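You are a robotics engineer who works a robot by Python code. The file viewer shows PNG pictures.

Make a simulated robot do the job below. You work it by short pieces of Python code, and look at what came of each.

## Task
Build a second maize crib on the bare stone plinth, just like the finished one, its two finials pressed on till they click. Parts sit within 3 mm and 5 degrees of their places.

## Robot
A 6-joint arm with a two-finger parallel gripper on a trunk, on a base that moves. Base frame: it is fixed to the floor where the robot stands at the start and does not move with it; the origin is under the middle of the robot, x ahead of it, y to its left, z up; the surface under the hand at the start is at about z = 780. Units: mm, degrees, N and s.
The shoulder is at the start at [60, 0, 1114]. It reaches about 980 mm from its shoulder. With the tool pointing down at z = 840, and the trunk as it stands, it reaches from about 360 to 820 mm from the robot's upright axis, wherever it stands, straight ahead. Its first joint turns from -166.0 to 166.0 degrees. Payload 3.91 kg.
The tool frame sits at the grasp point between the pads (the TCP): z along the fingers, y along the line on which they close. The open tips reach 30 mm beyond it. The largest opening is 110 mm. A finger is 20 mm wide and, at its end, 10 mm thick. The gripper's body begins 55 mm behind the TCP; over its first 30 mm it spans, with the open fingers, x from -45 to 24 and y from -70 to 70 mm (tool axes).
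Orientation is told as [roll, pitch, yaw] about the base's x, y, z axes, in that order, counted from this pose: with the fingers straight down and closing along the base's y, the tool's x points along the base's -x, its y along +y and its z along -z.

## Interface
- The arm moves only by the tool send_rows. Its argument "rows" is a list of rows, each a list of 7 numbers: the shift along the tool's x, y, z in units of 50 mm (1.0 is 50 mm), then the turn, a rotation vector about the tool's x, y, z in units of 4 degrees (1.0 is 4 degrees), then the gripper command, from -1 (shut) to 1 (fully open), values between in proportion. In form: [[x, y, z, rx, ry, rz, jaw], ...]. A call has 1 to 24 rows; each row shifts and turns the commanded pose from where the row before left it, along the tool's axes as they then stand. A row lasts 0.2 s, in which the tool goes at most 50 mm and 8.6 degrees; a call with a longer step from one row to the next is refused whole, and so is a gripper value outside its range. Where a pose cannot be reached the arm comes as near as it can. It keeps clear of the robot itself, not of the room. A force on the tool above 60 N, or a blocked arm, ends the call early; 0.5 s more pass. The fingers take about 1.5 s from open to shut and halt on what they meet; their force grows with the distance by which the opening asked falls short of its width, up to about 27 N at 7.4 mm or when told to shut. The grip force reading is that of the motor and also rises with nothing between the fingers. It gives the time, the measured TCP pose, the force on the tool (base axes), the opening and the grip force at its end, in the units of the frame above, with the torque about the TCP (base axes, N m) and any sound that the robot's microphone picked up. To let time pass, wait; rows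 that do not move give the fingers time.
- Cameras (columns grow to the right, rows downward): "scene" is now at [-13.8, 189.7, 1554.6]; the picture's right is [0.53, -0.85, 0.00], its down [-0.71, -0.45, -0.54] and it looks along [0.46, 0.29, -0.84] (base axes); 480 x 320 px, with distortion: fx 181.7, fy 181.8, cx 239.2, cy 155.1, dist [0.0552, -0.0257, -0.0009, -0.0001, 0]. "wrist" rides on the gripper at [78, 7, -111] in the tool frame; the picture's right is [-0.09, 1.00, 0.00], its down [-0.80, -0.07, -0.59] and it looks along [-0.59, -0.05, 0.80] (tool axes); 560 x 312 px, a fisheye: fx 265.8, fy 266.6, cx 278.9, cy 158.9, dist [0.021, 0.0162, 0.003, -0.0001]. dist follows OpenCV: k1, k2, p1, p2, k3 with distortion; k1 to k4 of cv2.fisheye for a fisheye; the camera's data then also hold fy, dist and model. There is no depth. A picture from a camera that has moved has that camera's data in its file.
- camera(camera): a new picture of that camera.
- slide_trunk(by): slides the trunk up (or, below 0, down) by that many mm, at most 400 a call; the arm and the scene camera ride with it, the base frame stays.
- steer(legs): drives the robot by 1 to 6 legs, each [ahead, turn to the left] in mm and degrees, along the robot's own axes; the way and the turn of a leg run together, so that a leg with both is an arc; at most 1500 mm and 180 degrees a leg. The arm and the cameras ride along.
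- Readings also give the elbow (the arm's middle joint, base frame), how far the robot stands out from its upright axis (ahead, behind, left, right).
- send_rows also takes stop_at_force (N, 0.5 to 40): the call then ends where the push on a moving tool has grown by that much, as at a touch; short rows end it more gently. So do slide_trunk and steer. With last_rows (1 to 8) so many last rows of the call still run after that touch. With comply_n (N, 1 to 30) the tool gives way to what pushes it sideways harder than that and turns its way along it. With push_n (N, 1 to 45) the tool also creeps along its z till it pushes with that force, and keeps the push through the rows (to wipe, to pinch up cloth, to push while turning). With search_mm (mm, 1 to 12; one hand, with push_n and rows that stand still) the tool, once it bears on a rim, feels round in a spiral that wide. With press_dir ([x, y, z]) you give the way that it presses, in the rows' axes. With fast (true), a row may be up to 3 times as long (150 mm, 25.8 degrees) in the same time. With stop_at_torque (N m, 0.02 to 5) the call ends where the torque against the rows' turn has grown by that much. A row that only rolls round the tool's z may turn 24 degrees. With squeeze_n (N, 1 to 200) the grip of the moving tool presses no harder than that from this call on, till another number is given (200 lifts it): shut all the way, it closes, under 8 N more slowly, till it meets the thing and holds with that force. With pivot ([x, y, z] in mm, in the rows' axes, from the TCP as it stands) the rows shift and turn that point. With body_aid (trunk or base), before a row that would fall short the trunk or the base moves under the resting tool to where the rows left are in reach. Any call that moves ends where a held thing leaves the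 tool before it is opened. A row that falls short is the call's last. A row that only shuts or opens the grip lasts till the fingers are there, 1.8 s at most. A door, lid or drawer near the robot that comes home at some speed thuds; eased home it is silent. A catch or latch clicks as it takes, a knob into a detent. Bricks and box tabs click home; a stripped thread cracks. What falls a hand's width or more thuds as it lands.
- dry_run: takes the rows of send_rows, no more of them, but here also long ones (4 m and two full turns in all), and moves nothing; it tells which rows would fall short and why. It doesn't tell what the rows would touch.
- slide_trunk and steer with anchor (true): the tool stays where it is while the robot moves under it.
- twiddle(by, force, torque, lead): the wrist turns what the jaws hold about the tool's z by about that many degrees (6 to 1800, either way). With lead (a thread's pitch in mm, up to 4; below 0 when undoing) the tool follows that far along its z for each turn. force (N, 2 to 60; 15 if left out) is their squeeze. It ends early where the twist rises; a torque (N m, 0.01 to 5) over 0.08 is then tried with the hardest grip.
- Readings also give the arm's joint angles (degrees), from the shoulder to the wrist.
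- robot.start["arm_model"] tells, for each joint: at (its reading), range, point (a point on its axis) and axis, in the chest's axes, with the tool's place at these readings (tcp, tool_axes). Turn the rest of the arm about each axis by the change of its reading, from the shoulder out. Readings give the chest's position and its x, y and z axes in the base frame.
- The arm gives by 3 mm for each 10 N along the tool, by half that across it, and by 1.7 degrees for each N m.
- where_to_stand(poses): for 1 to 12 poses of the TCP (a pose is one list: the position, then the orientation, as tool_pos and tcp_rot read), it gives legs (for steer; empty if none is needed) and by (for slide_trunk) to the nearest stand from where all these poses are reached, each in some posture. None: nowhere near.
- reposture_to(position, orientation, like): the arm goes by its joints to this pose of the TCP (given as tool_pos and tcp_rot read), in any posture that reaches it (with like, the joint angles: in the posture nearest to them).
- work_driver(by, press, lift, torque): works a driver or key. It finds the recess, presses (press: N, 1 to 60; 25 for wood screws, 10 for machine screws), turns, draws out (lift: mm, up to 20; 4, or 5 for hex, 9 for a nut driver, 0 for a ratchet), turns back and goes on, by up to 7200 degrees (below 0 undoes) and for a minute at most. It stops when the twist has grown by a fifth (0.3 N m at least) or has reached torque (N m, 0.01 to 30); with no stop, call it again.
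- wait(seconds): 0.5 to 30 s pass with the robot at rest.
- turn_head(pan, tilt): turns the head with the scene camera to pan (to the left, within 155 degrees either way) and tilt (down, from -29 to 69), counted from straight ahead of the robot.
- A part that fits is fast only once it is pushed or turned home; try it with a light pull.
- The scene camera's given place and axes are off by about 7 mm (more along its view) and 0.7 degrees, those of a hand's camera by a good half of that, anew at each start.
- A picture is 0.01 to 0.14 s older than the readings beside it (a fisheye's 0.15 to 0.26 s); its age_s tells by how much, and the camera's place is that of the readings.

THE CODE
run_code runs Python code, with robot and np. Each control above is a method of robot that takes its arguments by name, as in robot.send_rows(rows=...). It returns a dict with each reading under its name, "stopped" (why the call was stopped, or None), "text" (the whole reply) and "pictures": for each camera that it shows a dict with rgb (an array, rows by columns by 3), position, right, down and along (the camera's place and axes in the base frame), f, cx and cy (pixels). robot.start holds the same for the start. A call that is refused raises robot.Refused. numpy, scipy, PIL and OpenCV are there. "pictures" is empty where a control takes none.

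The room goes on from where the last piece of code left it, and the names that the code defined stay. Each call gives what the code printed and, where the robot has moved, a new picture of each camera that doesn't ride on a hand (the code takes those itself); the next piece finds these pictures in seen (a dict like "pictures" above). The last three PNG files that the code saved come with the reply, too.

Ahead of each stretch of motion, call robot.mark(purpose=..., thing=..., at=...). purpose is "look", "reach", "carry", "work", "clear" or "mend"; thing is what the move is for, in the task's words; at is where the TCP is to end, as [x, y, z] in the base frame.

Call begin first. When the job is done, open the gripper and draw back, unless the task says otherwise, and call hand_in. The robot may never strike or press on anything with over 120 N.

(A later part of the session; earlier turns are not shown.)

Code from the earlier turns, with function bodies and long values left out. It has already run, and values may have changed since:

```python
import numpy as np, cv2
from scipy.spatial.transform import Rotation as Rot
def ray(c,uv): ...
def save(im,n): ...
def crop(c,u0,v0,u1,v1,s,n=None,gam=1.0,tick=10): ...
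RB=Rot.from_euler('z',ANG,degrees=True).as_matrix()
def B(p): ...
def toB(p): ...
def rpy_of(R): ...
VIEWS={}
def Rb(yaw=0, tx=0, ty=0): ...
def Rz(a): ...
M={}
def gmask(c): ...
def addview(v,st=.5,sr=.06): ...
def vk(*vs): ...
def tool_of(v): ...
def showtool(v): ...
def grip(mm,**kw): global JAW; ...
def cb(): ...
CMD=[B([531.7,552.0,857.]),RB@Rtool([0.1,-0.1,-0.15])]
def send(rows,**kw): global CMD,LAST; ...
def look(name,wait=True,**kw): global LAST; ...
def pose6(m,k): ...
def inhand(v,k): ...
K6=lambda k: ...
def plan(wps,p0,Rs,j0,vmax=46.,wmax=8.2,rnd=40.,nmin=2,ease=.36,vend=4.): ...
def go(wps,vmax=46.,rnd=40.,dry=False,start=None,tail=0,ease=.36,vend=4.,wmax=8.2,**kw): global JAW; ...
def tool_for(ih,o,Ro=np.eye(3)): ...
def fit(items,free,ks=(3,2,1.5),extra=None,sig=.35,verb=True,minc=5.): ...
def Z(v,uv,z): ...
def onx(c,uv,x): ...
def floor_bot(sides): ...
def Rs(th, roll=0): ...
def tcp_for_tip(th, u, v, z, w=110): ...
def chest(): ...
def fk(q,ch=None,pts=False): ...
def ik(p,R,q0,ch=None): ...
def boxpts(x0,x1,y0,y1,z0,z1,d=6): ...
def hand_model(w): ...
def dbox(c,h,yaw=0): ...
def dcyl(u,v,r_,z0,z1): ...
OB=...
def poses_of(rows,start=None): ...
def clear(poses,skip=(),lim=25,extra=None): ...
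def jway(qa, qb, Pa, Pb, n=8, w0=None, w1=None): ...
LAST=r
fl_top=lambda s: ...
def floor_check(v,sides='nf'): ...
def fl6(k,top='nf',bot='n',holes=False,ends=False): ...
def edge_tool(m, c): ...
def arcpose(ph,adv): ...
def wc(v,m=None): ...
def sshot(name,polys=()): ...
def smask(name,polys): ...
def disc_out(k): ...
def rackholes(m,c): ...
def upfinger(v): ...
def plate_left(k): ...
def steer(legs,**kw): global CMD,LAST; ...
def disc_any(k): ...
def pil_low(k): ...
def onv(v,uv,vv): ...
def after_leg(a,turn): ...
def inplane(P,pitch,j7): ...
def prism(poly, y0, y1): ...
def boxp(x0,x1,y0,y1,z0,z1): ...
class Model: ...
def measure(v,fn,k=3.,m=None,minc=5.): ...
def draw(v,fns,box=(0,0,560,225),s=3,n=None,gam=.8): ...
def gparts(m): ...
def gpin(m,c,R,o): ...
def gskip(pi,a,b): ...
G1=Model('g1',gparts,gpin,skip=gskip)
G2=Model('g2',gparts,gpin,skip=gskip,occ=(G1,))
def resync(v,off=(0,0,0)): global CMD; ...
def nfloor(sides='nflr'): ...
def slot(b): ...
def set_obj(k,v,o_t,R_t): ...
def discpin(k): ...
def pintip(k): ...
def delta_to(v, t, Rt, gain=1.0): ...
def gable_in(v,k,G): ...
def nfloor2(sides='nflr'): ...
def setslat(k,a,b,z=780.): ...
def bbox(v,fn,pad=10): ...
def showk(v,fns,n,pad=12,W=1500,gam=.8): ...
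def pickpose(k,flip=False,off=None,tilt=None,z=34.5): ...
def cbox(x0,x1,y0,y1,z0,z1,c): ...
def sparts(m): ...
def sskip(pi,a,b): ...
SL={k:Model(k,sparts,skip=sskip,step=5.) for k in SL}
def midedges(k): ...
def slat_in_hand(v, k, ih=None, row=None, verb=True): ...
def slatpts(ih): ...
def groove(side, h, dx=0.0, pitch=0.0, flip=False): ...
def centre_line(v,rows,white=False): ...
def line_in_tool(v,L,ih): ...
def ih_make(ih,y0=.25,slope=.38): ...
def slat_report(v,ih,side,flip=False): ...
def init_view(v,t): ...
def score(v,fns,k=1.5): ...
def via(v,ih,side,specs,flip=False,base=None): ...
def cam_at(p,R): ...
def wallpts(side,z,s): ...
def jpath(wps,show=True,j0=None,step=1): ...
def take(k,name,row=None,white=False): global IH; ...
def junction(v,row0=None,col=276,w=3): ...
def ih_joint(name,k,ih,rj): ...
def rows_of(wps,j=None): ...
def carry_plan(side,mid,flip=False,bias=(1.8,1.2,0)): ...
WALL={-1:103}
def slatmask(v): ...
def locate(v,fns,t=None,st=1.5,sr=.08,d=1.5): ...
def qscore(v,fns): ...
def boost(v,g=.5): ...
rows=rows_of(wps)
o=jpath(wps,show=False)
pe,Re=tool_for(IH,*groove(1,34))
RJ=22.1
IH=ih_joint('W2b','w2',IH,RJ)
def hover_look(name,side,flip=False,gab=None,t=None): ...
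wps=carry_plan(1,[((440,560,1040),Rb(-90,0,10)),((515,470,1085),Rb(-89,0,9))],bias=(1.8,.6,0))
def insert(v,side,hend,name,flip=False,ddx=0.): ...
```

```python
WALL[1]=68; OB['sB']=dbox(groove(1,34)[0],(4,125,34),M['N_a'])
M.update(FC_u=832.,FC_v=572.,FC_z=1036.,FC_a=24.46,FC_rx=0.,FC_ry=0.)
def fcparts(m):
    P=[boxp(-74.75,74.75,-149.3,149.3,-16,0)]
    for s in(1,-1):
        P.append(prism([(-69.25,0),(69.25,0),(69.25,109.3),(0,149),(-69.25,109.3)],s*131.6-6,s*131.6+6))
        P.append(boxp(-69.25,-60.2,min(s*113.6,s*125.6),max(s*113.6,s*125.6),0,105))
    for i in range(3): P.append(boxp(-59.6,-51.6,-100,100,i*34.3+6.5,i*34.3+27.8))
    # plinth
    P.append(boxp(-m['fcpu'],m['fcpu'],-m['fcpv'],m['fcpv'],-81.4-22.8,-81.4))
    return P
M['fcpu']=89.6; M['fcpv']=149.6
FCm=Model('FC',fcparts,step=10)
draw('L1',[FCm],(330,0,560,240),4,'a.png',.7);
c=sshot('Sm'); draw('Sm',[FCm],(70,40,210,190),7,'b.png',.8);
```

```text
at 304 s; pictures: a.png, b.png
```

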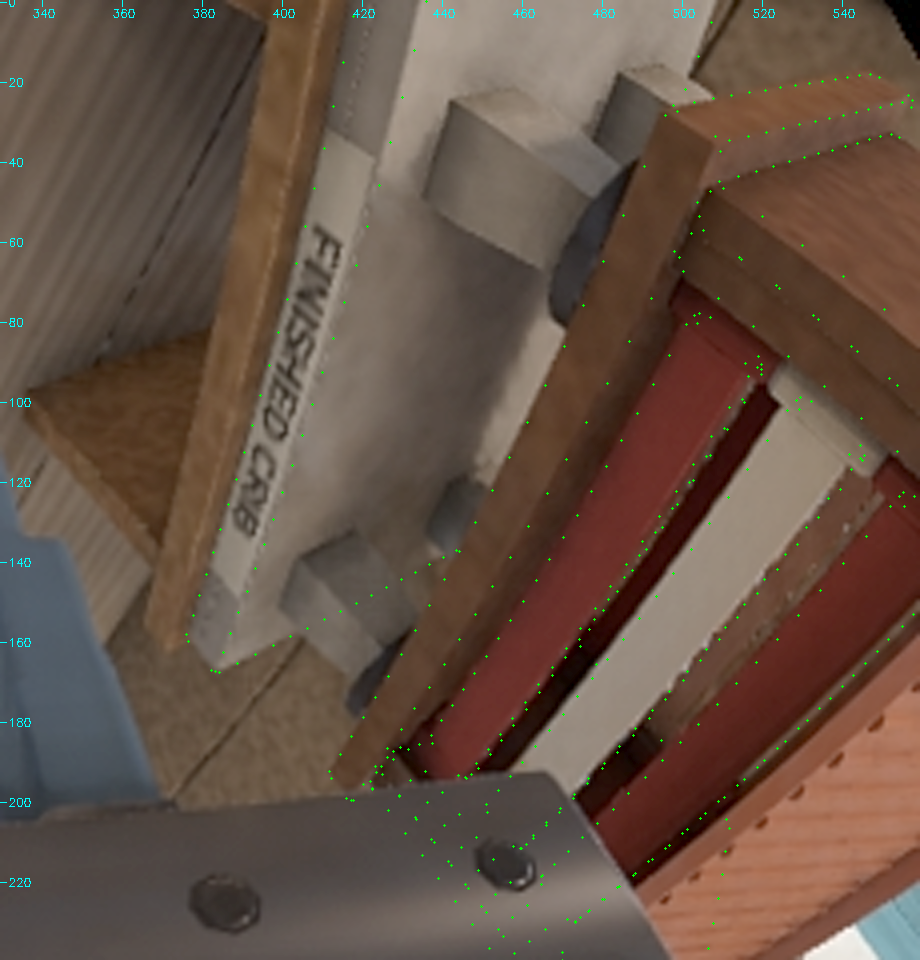

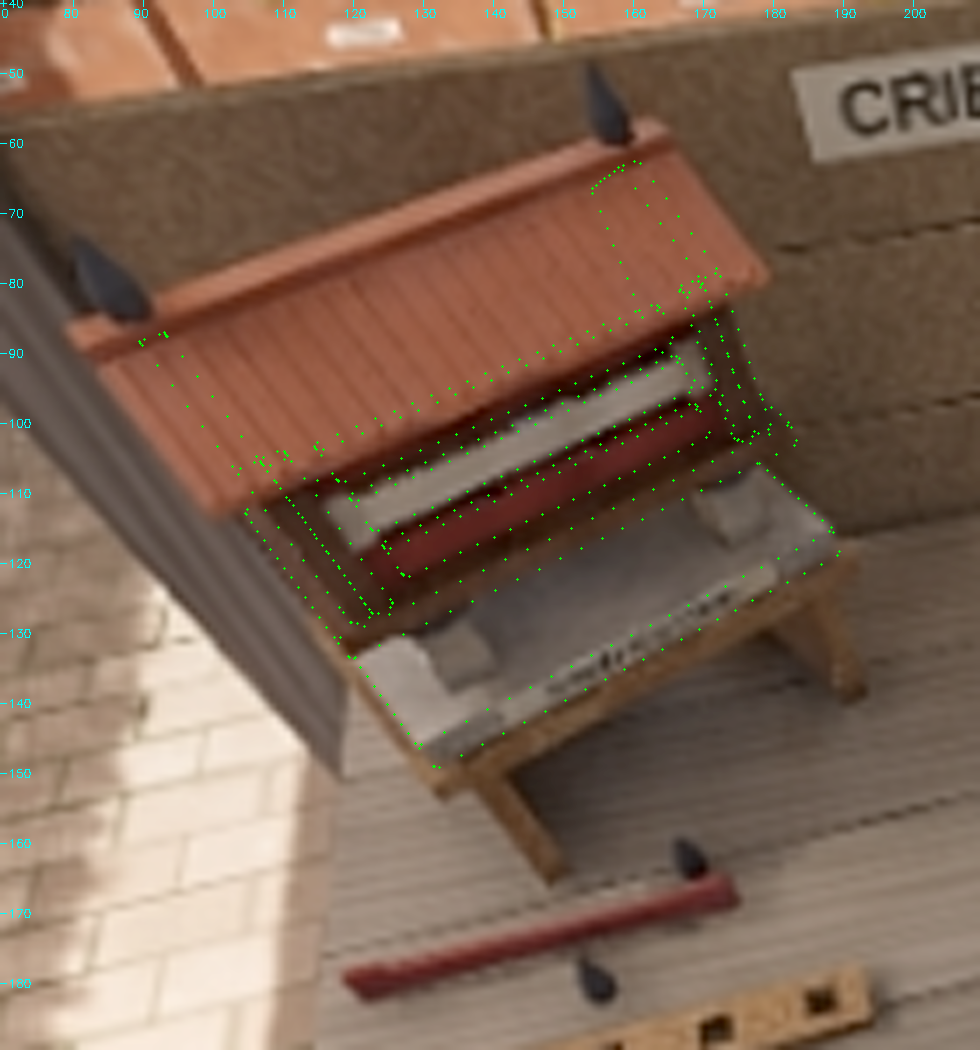

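```python
fa=M['FC_a']
OB['stool']=dbox((832,572,922),(101,161,11),fa); OB['cribbody']=dbox((832,572,1040),(76,151,108),fa); OB['fplinth']=dbox((832,572,943),(90,150,12),fa)
OB['cribroof']=dbox((832,572,1165),(96,165,38),fa)
for s in(1,-1): OB['leg%d'%s]=dbox(np.array([832,572,846])+Rz(fa)@[0,s*140,0],(101,10,66),fa)
def arm_clear(wps,names=('stool','cribbody','cribroof'),r_=60):
    rows=rows_of(wps); q=np.array(LAST['joint angles']); best={}
    for i,(p_,R_,w) in enumerate(poses_of(rows)):
        q,e=ik(p_,R_,q); pts=fk(q,pts=True); seg_=np.linspace(pts[3],pts[5],25)
        for n in names:
            d=OB[n](seg_).min()-r_
            if d<best.get(n,(1e9,))[0]: best[n]=(round(d),i)
    print('forearm',best)
p,R=pickpose('r3',z=35.5,off=86,tilt=0); print(p)
c0=cb()
wps=[(c0+[0,0,120],CMD[1],26),((520,360,1090),Rb(-89,0,6),26),((585,730,960),R,26),(p+[-12,2,55],R,26),(p+[0,0,30],R,26),(p,R,26)]
rows=rows_of(wps,26); clear(poses_of(rows),lim=40); print(len(rows)); o=jpath(wps,show=False); print(o.min(0).round(0),o.max(0).round(0)); arm_clear(wps); go(wps,dry=True)
```

```text
[637.0265424  741.93153026 815.5       ]
[((5.5, 24), ('tips', 'table')), ((6.3, 0), ('tips', 'sB')), ((8.4, 19), ('tips', 'r3')), ((9.1, 24), ('fingers', 'r3')), ((10.4, 20), ('body', 'stool')), ((16.3, 0), ('fingers', 'sB')), ((20.4, 20), ('body', 'cribbody')), ((21.4, 20), ('body', 'fplinth')), ((21.4, 20), ('body', 'leg1')), ((26.3, 16), ('wrist', 'cribroof')), ((28.3, 20), ('wrist', 'cribbody')), ((29.0, 5), ('tips', 'g1pin')), ((33.0, 22), ('wrist', 'stool')), ((34.5, 24), ('fingers', 'table')), ((35.0, 5), ('tips', 'g1')), ((37.9, 5), ('fingers', 'g1pin'))]
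25
[-51.  11.  41.   0.  36.  66.   0.] [  2.  77. 124.  19.  63. 136.   0.]
forearm {'stool': (55, 24), 'cribbody': (30, 24), 'cribroof': (29, 16)}
every row is in reach
at 304 s; pictures: scene
```

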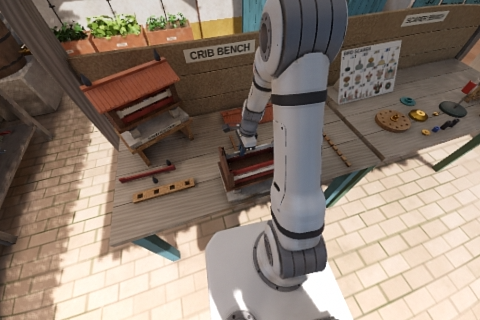

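```python
print('post foot',Z('Sm',(118,150),780),'bench left edge',Z('Sm',(114,190),780),Z('Sm',(110,245),780))
p,R=pickpose('r3',z=35.5,off=88,tilt=-3); print(p)
c0=cb()
wps=[(c0+[0,0,120],CMD[1],26),((515,360,1090),Rb(-89,0,6),26),((570,742,950),R,26),(p+[-10,2,55],R,26),(p+[0,0,32],R,26),(p,R,26)]
rows=rows_of(wps,26); clear(poses_of(rows),lim=40); print(len(rows)); o=jpath(wps,show=False); print(o.min(0).round(0),o.max(0).round(0)); arm_clear(wps); go(wps,dry=True)
draw('Sm',[np.array([[637,v_,z] for v_ in(742,836) for z in np.arange(780,1000,10)])],(0,0,240,260),4,'a.png',.8);
```

```text
post foot [858.4 815.5 780. ] bench left edge [606.3 814.  780. ] [357.4 805.7 780. ]
[637.01722409 743.93150855 815.5       ]
[((5.0, 24), ('tips', 'table')), ((6.3, 0), ('tips', 'sB')), ((8.6, 19), ('tips', 'r3')), ((9.1, 24), ('fingers', 'r3')), ((15.8, 19), ('body', 'stool')), ((16.4, 0), ('fingers', 'sB')), ((25.6, 5), ('tips', 'g1pin')), ((25.9, 20), ('body', 'leg1')), ((26.8, 19), ('body', 'cribbody')), ((27.8, 19), ('body', 'fplinth')), ((33.2, 5), ('tips', 'g1')), ((34.0, 24), ('fingers', 'table')), ((35.8, 5), ('fingers', 'g1pin')), ((37.8, 24), ('wrist', 'cribbody')), ((39.5, 17), ('wrist', 'cribroof')), ((39.7, 24), ('wrist', 'stool'))]
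25
[-53.  11.  36.  -2.  36.  66.   0.] [  2.  80. 124.  19.  67. 139.   0.]
forearm {'stool': (62, 24), 'cribbody': (39, 20), 'cribroof': (38, 17)}
every row is in reach
at 304 s; pictures: scene, a.png
```

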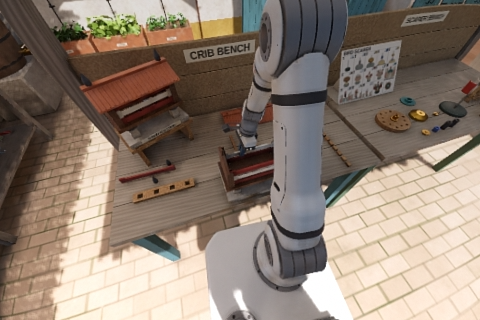

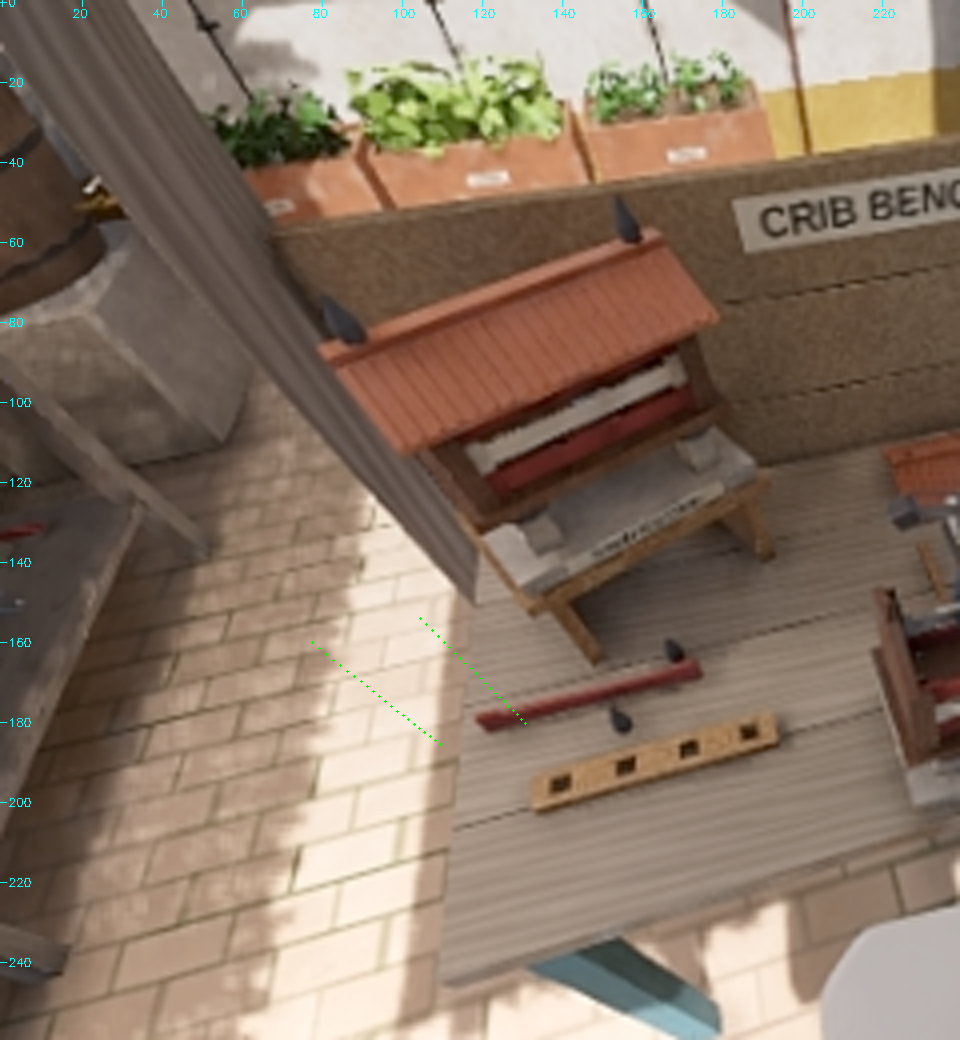

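```python
robot.mark(purpose='clear',thing='white slat',at=list(B(c0+[0,0,120])))
grip(26)
robot.mark(purpose='reach',thing='red slat',at=list(B(p)))
wps=[(c0+[0,0,120],CMD[1],26),((515,360,1090),Rb(-89,0,6),26),((565,742,955),R,26),(p+[-14,2,58],R,26)]
go(wps)
look('R3a',show=False); draw('R3a',[SL['r3'],FCm,np.array([np.array([832,572,z])+Rz(fa)@[x,y,0] for z in(912,932) for x,y in [(-100,y) for y in range(-160,161,10)]+[(x,160) for x in range(-100,101,10)]])],(0,0,560,312),n='a.png');
```

```text
t 305.6 tcp(b) [522.9 211.5 956.1] rpy(b) [  0.2  11.2 -89.1] F(b) [0.2 0.1 0. ] M(b) [-0.01  0.   -0.03] w 25.7 gf 0.0 stop None
   > mean force: [0.06, 0.01, 0.73]
   > joints allow a turn about the tool's z of: [110.0, -230.0]
   cmd [526.  211.8 956.4] [ -0.18  11.17 -88.94]
rows 24
t 310.7 tcp(b) [620.3 743.5 872.6] rpy(b) [  0.1  -2.7 -89.7] F(b) [-0.4 -0.1 -0.3] M(b) [ 0.01 -0.01  0.  ] w 25.7 gf 0.0 stop None
   > joints allow a turn about the tool's z of: [30.0, -310.0]
   cmd [623.  745.9 873.5] [  0.    -3.   -89.73]
mean force [-0.25  0.43  0.4 ] M [-0.022 -0.001 -0.01 ]
R3a cam-derived tcp [618.27 745.55 872.96] [  0.04  -2.66 -89.67]
at 311 s; pictures: scene, a.png
```

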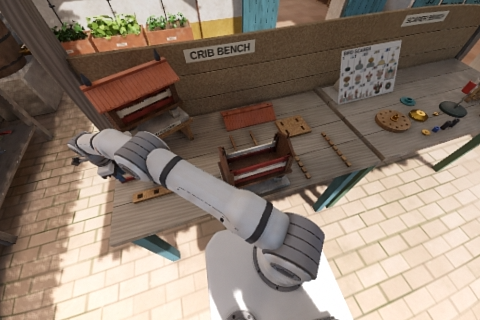

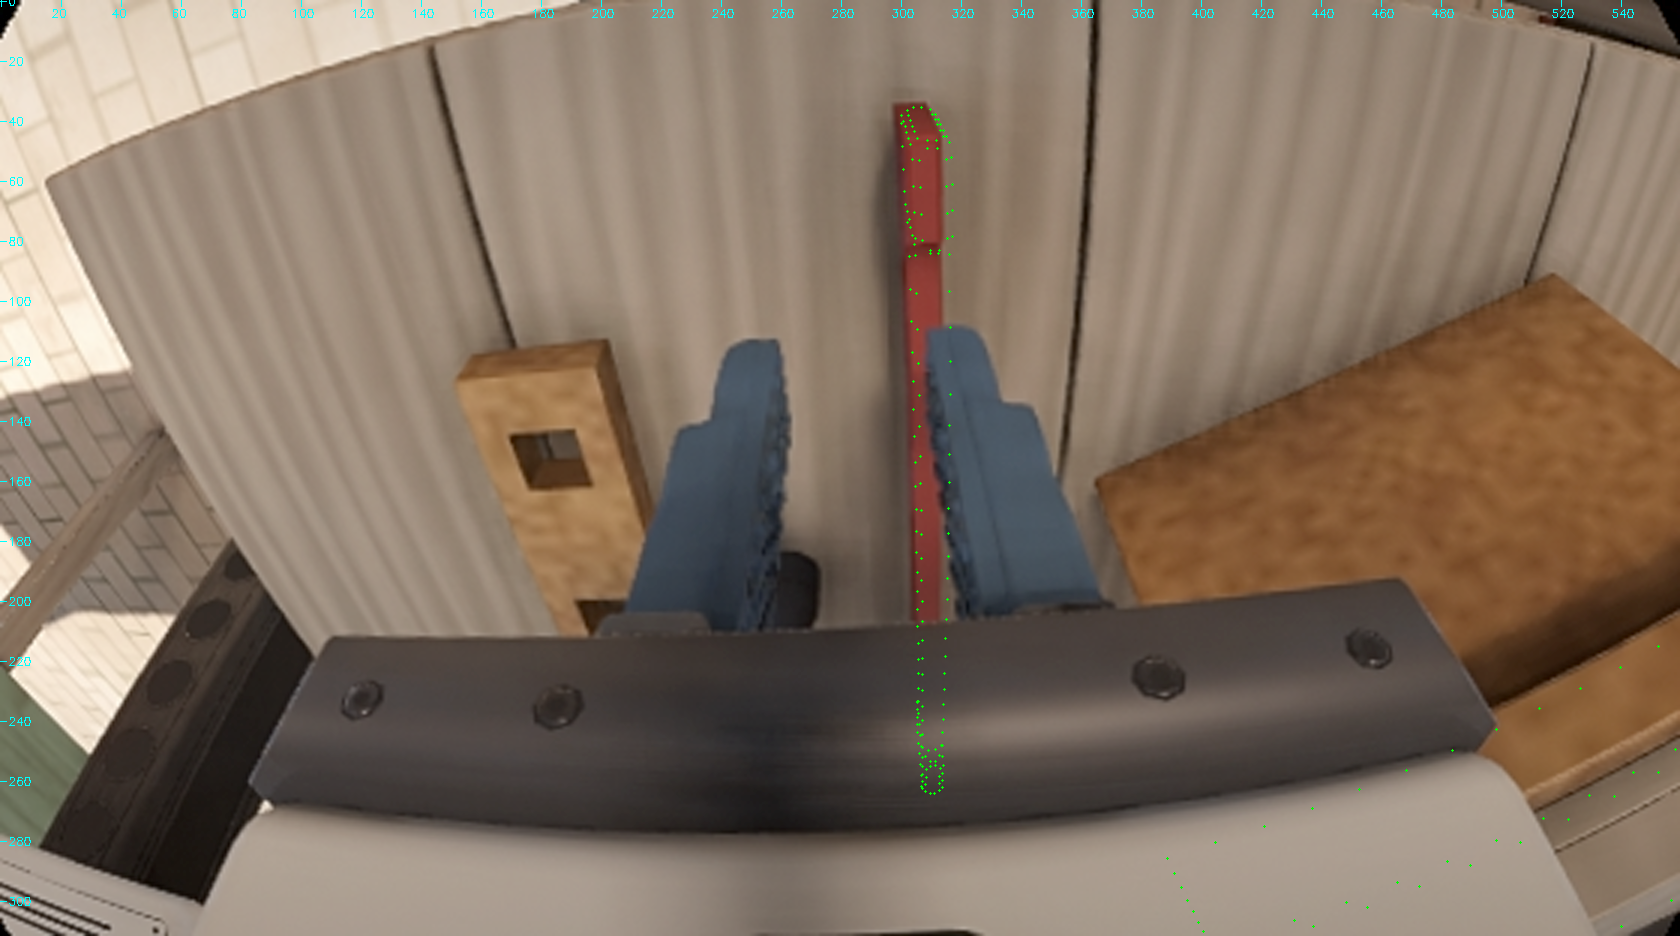

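```python
addview('R3a',2,.05); fit([('R3a',SL['r3'])],vk('R3a')[:3],ks=(4,3,2)); showtool('R3a')
d=cb()-toB(tool_of('R3a')[0]); print(d); d[2]=0
wps=[(p+d*.7+[0,0,34],R,26),(p+d*.7,R,26)]
go(wps,vmax=20,rnd=10)
look('R3b',show=False); draw('R3b',[SL['r3']],(0,0,560,312),n='a.png');
```

```text
{'R3a': (26, 0.27)}
R3a tool [620.08 744.39 873.48] [  0.04  -2.66 -89.67]
[2.93934146 1.54278777 0.02441122]
rows 8
t 313.1 tcp(b) [636.7 745.9 815. ] rpy(b) [  0.1  -2.7 -89.7] F(b) [-0.2 -0.6  0.1] M(b) [-0.01  0.02  0.  ] w 25.7 gf 0.1 stop None
   > joints allow a turn about the tool's z of: [30.0, -300.0]
   cmd [639.1 745.  815.5] [  0.    -3.   -89.73]
mean force [ 1.06  0.2  -0.3 ] M [ 0.024 -0.021  0.05 ]
R3b cam-derived tcp [635.5  746.91 816.36] [ -0.    -2.65 -89.78]
at 314 s; pictures: scene, a.png
```

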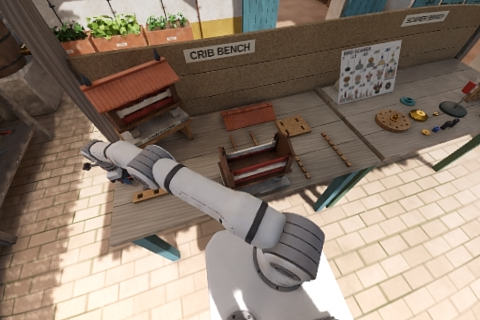

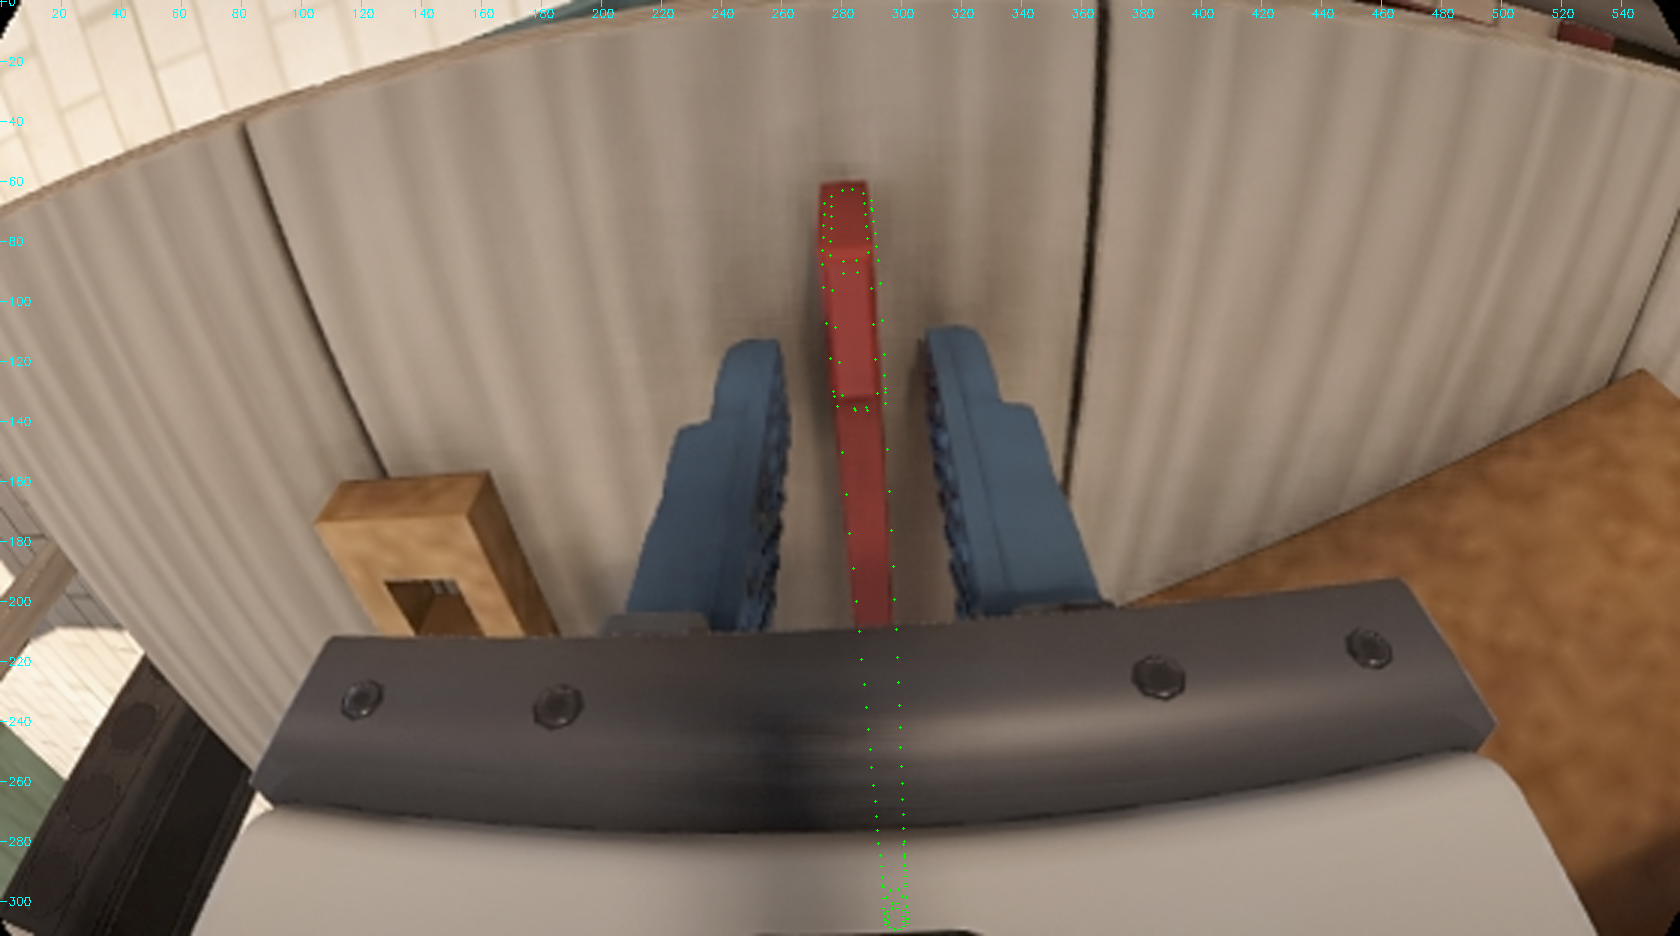

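```python
grip(0); rd=toB(LAST['tool_pos']); look('R3c',show=False); raw=toB(tool_of('R3c')[0]); rd2=toB(LAST['tool_pos'])
est=cb()*.5+(rd+rd2)*.15+raw*.2; addview('R3c'); init_view('R3c',est); print(est)
draw('R3c',[],(255,50,315,145),10,'b.png',.7)
a=VIEWS['R3c']['rgb'].astype(float)
print([(r_,int(a[r_,277:284,0].mean()),int(a[r_,277:284,1].mean())) for r_ in list(range(56,66))+list(range(78,92))+list(range(126,140))])
```

```text
t 314.4 tcp(b) [636.9 746.2 815. ] rpy(b) [  0.1  -2.7 -89.7] F(b) [-0.5  0.1  0.3] M(b) [-0.01  0.04  0.04] w 6.7 gf 26.9 stop None
   > mean force: [-0.05, -0.23, -0.01]
   > joints allow a turn about the tool's z of: [30.0, -300.0]
   cmd [639.1 745.  815.5] [  0.    -3.   -89.73]
mean force [ 0.12  0.28 -0.4 ] M [ 0.013  0.005 -0.03 ]
R3c cam-derived tcp [635.66 747.03 816.09] [ -0.01  -2.67 -89.78]
[637.74770815 745.76762711 815.46722193]
[(56, 106, 90), (57, 103, 87), (58, 105, 88), (59, 107, 87), (60, 99, 70), (61, 84, 42), (62, 80, 28), (63, 86, 28), (64, 89, 28), (65, 91, 29), (78, 102, 33), (79, 104, 33), (80, 106, 33), (81, 109, 33), (82, 115, 34), (83, 122, 37), (84, 128, 41), (85, 133, 43), (86, 129, 41), (87, 122, 37), (88, 117, 37), (89, 116, 40), (90, 116, 40), (91, 116, 41), (126, 94, 31), (127, 93, 31), (128, 92, 30), (129, 90, 30), (130, 88, 30), (131, 88, 32), (132, 77, 26), (133, 64, 20), (134, 56, 19), (135, 55, 21), (136, 55, 22), (137, 56, 23), (138, 57, 22), (139, 56, 23)]
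at 315 s; pictures: scene, b.png
```

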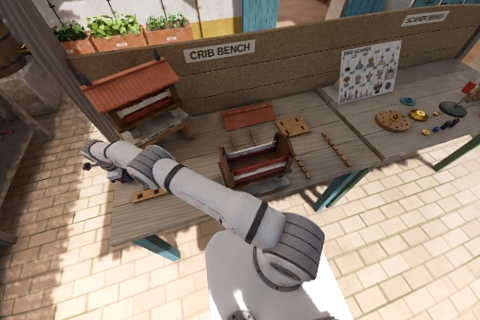

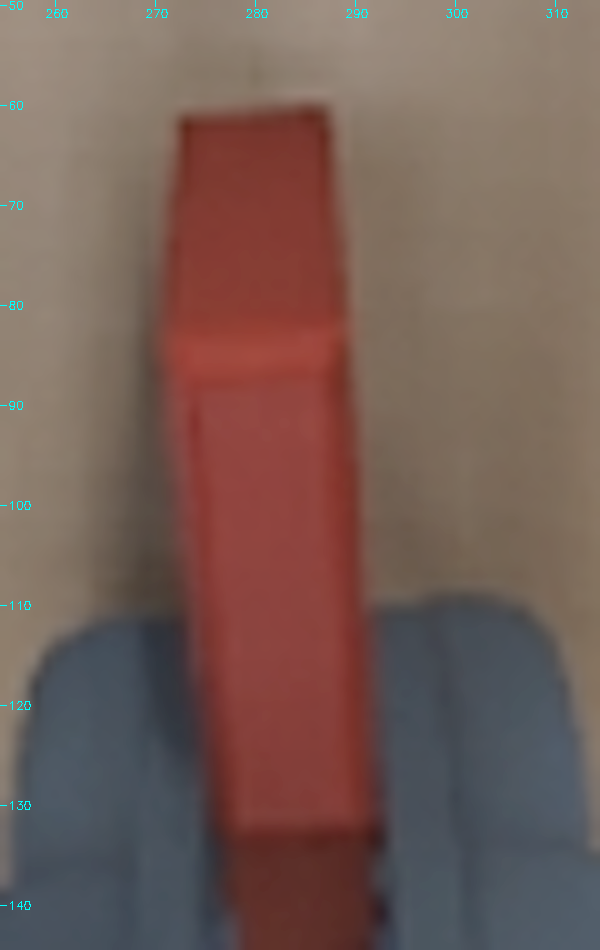

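```python
def local_x(name,k,row,z):
    R_,o=pose6(M,k); c=wc(name); d=R_.T@toB(ray(c,(276.3+(row-20)*.0645,row))); p_=R_.T@(toB(c['position'])-o); return (p_+d*(z-p_[2])/d[2])[0]
M.update(r3_z=780.,r3_rx=0.,r3_ry=0.); ih=ih_make(inhand('R3c','r3')); set_obj('r3','R3c',*ih)
xs=[local_x('R3c','r3',r_,z) for r_,z in[(60.5,1.),(82.3,32.6),(87.2,34),(132.3,34)]]; print(np.round(xs,2))
R_,o=pose6(M,'r3'); o=o+R_[:,0]*(np.mean([xs[0]-125,xs[1]-125,xs[2]-123.6])); M.update(zip(K6('r3')[:3],o))
IH=ih_make(inhand('R3c','r3')); print(IH[0].round(2),Rot.from_matrix(IH[1]).as_euler('xyz',degrees=True).round(2)); OB.pop('r3',None)
ph,Rh=tool_for(IH,*groove(1,134,-1.4,2.3)); ph=ph+[2.2,.6,0]; c0=cb(); print(ph,rpy_of(RB.T@Rh))
wps=[(c0+[0,0,45],CMD[1]),(c0+[-22,0,95],CMD[1]),((535,720,1010),Rb(-89.5,0,-3)),((522,600,1090),Rb(-89.3,0,-4)),(ph+[0,40,32],Rh),(ph,Rh)]
rows=rows_of(wps); clear(poses_of(rows),extra=slatpts(IH),lim=30); print(len(rows)); arm_clear(wps); go(wps,dry=True)
pe,Re=tool_for(IH,*groove(1,68)); clear([(B(pe),Re,28)],lim=30)
```

```text
[125.5  126.16 124.57 102.59]
[-87.21   0.1   39.56] [-179.98    2.67    0.33]
[ 524.37284507  262.35135071 1050.02189504] [ -0.0132821   -4.96671406 -89.09402312]
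[((9.5, 22), ('held', 'g1')), ((13.6, 0), ('held', 'table')), ((15.8, 1), ('body', 'stool')), ((18.1, 22), ('held', 'g2')), ((18.8, 0), ('tips', 'table')), ((24.0, 22), ('held', 'g1postF')), ((25.8, 18), ('tips', 'g1')), ((26.1, 0), ('body', 'leg1')), ((26.6, 1), ('body', 'cribbody')), ((27.5, 1), ('body', 'fplinth'))]
23
forearm {'stool': (73, 0), 'cribbody': (38, 0), 'cribroof': (32, 2)}
every row is in reach
[((10.6, 0), ('tips', 'sB')), ((11.8, 0), ('body', 'g1pin')), ((13.9, 0), ('fingers', 'g1postF')), ((14.0, 0), ('tips', 'g1postF')), ((16.4, 0), ('body', 'g1')), ((25.4, 0), ('fingers', 'g1')), ((26.6, 0), ('tips', 'g1'))]
at 315 s; pictures: scene
```

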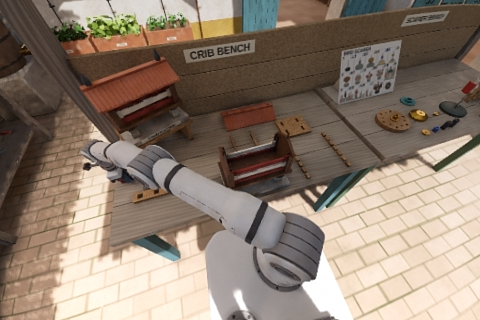

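```python
robot.mark(purpose='carry',thing='red slat',at=list(B(pe)))
go([(c0+[0,0,40],CMD[1])],vmax=20)
look('R3d',show=False)
def edge_rows(v):
    a=VIEWS[v].get('rgb0',VIEWS[v]['rgb']).astype(float)[:,277:285].mean(1); red=(a[:,0]-a[:,1])/(a[:,0]+a[:,1]); g=np.gradient(red); i=50+int(np.argmax(g[50:72])); e1=i+.5*(g[i-1]-g[i+1])/(g[i-1]-2*g[i]+g[i+1])
    a=VIEWS[v].get('rgb0',VIEWS[v]['rgb']).astype(float)[:,280:288,0].mean(1); g=np.gradient(np.log(a)); i=122+int(np.argmin(g[122:142])); e2=i+.5*(g[i-1]-g[i+1])/(g[i-1]-2*g[i]+g[i+1])
    return round(e1,2),round(e2,2)
print(edge_rows('R3c'),edge_rows('R3d'))
save(np.hstack([draw(v,[],(255,50,315,210),6,None,.7) for v in('R3c','R3d')]),'a.png')
```

```text
rows 7
t 316.8 tcp(b) [636.8 742.1 857.6] rpy(b) [  0.1  -2.7 -89.7] F(b) [ 0.  -0.2 -0.1] M(b) [0.02 0.01 0.01] w 6.7 gf 27.2 stop None
   > joints allow a turn about the tool's z of: [30.0, -300.0]
   cmd [639.1 745.  855.5] [ -0.    -3.   -89.73]
mean force [-0.41  0.06  0.2 ] M [0.058 0.008 0.01 ]
R3d cam-derived tcp [634.77 745.14 855.52] [  0.06  -2.64 -89.77]
(np.float64(60.85), np.float64(132.35)) (np.float64(60.87), np.float64(132.33))
at 317 s; pictures: scene, a.png
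```

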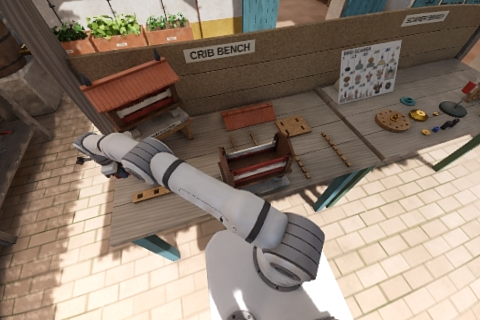

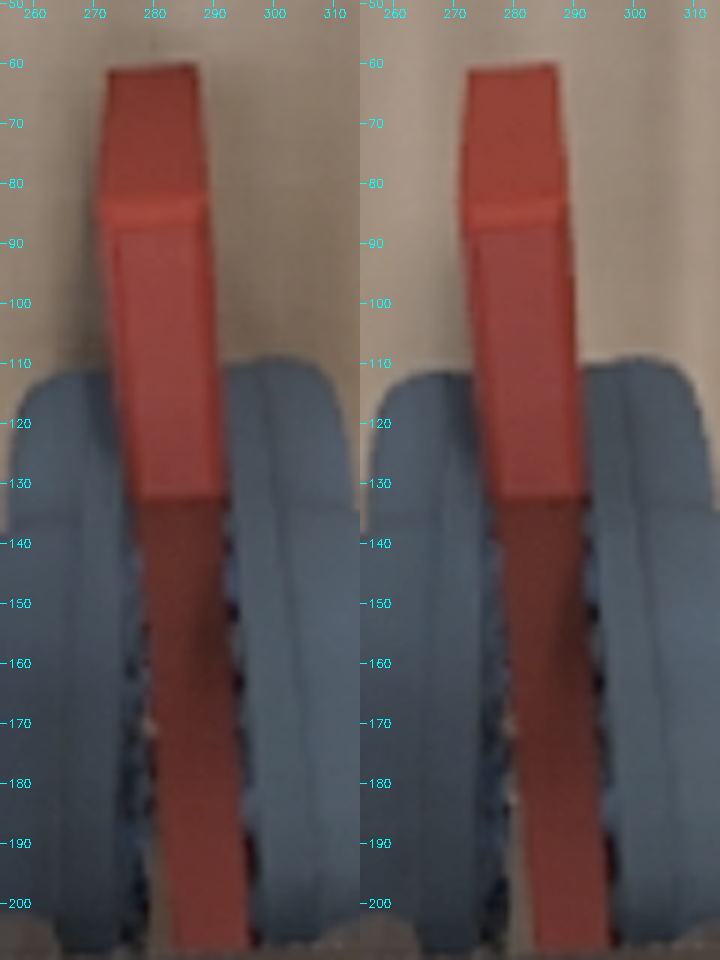

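```python
wps=[(c0+[-22,0,95],CMD[1]),((535,720,1010),Rb(-89.5,0,-3)),((522,600,1090),Rb(-89.3,0,-4)),(ph+[0,40,32],Rh),(ph,Rh)]
go(wps)
look('R3e',show=False)
def slatmask2(v):
    slatmask(v); m=gmask(VIEWS[v]); m0=VIEWS[v]['mask']; m0[:57,262:292]=m[:57,262:292]
slatmask2('R3e'); print(edge_rows('R3e')); boost('R3e')
locate('R3e',[nfloor(),G1],cb()-[2.4,.8,0]); fit([('R3e',nfloor()),('R3e',G1)],vk('R3e'),ks=(1.5,),minc=2.); slat_report('R3e',IH,1); print((cb()-toB(tool_of('R3e')[0])).round(2))
draw('R3e',[nfloor(),G1],(0,0,560,225),3,'a.png',1); draw('R3e',[nfloor(),G1],(100,0,330,110),7,'b.png',1);
```

```text
rows 22
t 322.0 tcp(b) [ 522.3  261.1 1047.6] rpy(b) [  0.   -4.8 -89.1] F(b) [ 0.1 -0.  -0.4] M(b) [0.05 0.03 0.01] w 6.7 gf 27.1 stop None
   > joints allow a turn about the tool's z of: [70.0, -270.0]
   cmd [ 524.4  262.4 1050. ] [ -0.01  -4.97 -89.09]
mean force [-0.08 -0.18  0.5 ] M [ 0.024 -0.021  0.01 ]
R3e cam-derived tcp [ 519.92  262.54 1049.43] [  0.01  -4.77 -89.11]
(np.float64(60.62), np.float64(132.96))
{'R3e': (119, 0.23)}
score 79.5 raw [ 519.9  262.5 1049.4]
R3e tool [ 521.8   261.1  1048.28] [  0.12  -4.84 -89.23]
{'R3e': (123, 0.24)}
A gap 2.72 lat 0.22 h 127.3 | B gap -1.24 lat 0.79 h 136.8 | lean 0.13
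[2.58 1.26 1.75]
at 323 s; pictures: scene, a.png, b.png
```

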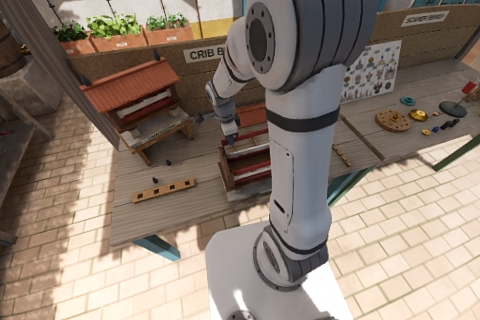

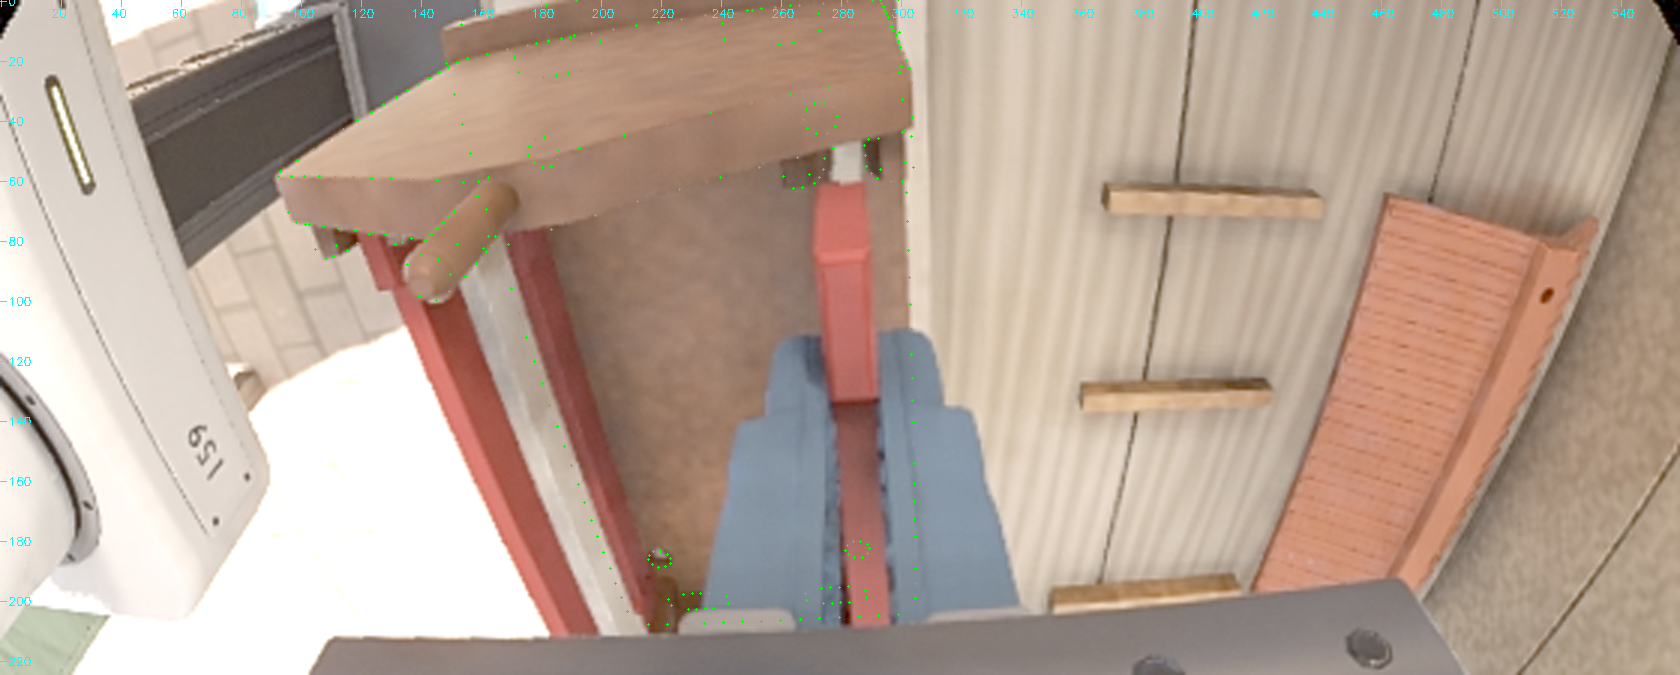

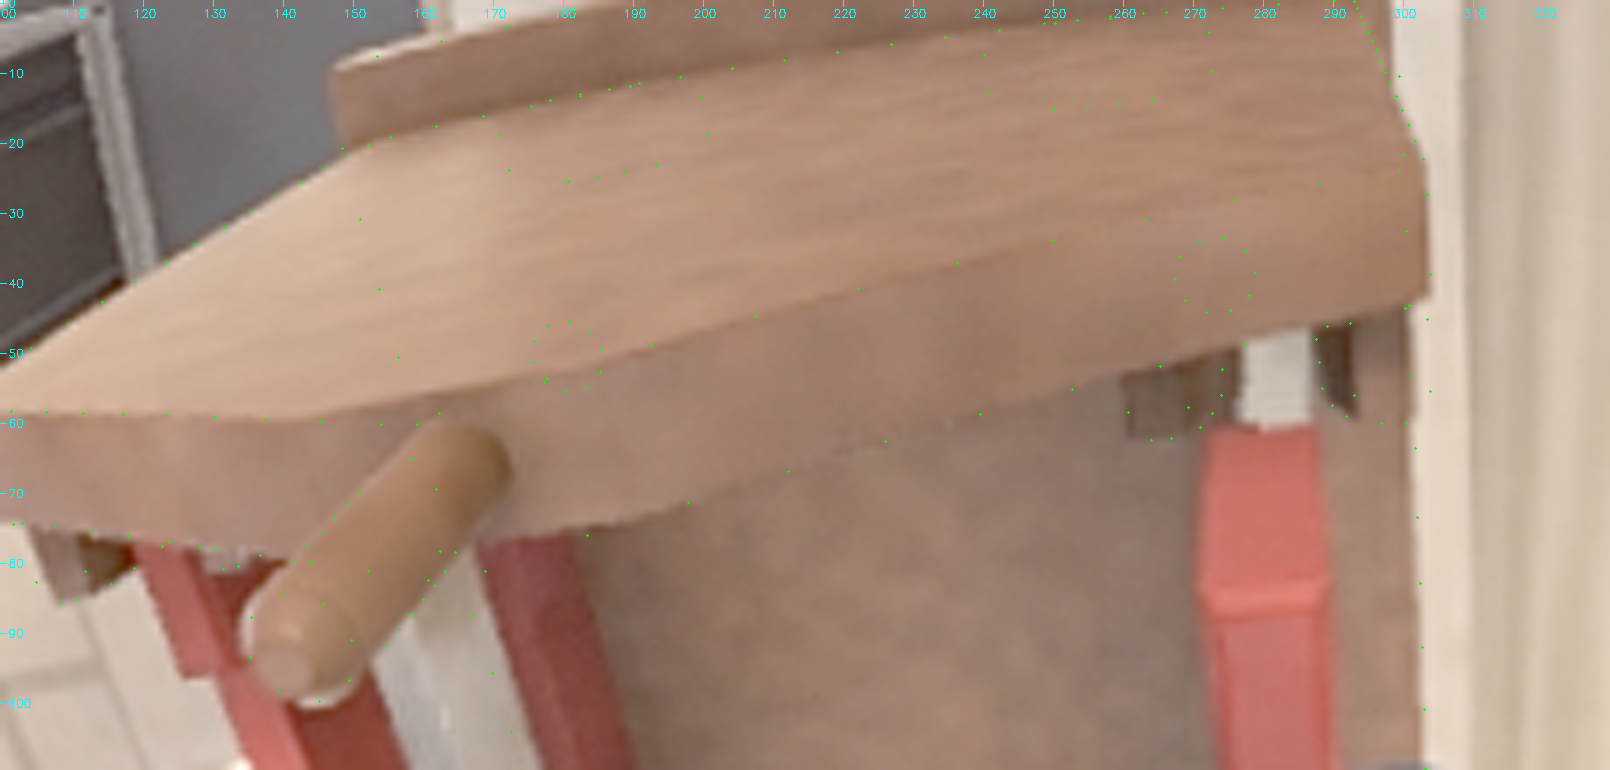

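```python
RJ=133.
insert('R3e',1,68,'R3f',ddx=-.3); print(edge_rows('R3f'))
```

```text
15
t 325.9 tcp(b) [522.8 261.  989. ] rpy(b) [  0.   -2.6 -89. ] F(b) [-0.4  0.3  4. ] M(b) [-0.05  0.   -0.04] w 6.7 gf 26.7 stop None
   > joints allow a turn about the tool's z of: [70.0, -270.0]
   cmd [524.8 262.8 987.9] [ -0.13  -2.79 -88.96]
mean force [-0.11  0.26  3.6 ] M [-0.024  0.021 -0.03 ]
R3f cam-derived tcp [519.26 261.63 987.68] [  0.05  -2.74 -89.12]
joint row 129.59 was 133.0
{'R3f': (125, 0.21)}
A gap 0.31 lat -0.80 h 68.8 | B gap 1.01 lat -0.19 h 69.0 | lean 0.19
(np.float64(64.3), np.float64(132.81))
at 326 s; pictures: scene, a.png
```

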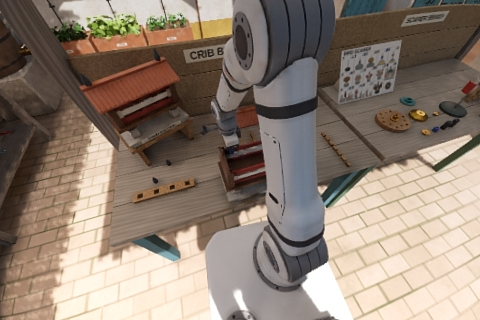

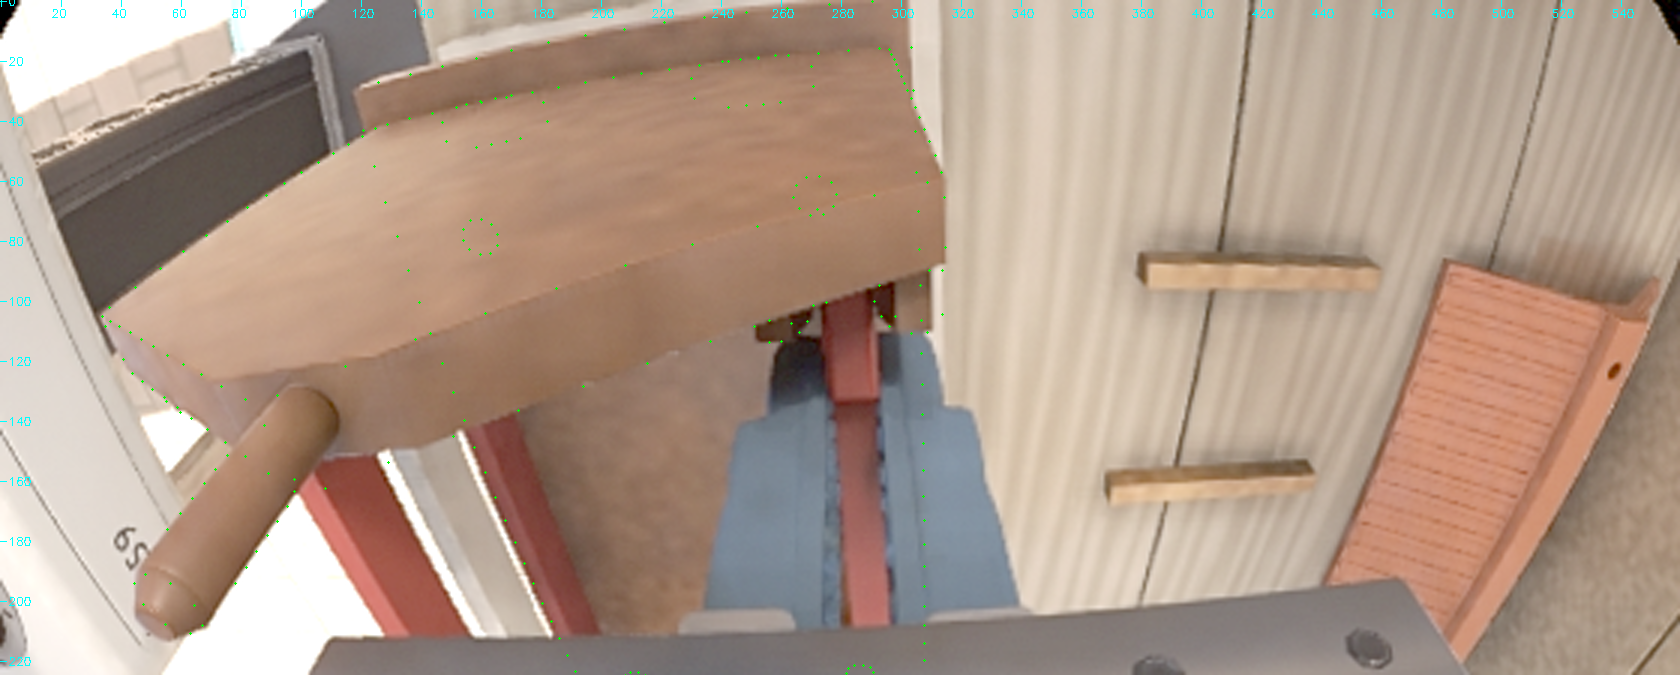

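```python
WALL[1]=103; OB['sB']=dbox(groove(1,51)[0],(4,125,51),M['N_a'])
def raw(v): 
    c=dict(VIEWS[v]); c['rgb']=c.get('rgb0',c['rgb']); return c
save(np.hstack([crop(raw('R3e'),410,50,560,210,5,None,.7),crop(raw('R1c'),470,70,560,250,5,None,.7)[:800]]),'a.png')
ims=[]
for v in('W0','Gb','Gd','Gh','D3a','Fg'):
    im=crop(raw(v),0,0,560,312,1.5,None,.7,tick=40); cv2.putText(im,v,(700,440),0,1,(255,255,0),2); ims.append(im)
save(np.vstack([np.hstack(ims[i:i+2]) for i in(0,2,4)]),'b.png')
```

```text
at 326 s; pictures: a.png, b.png
```

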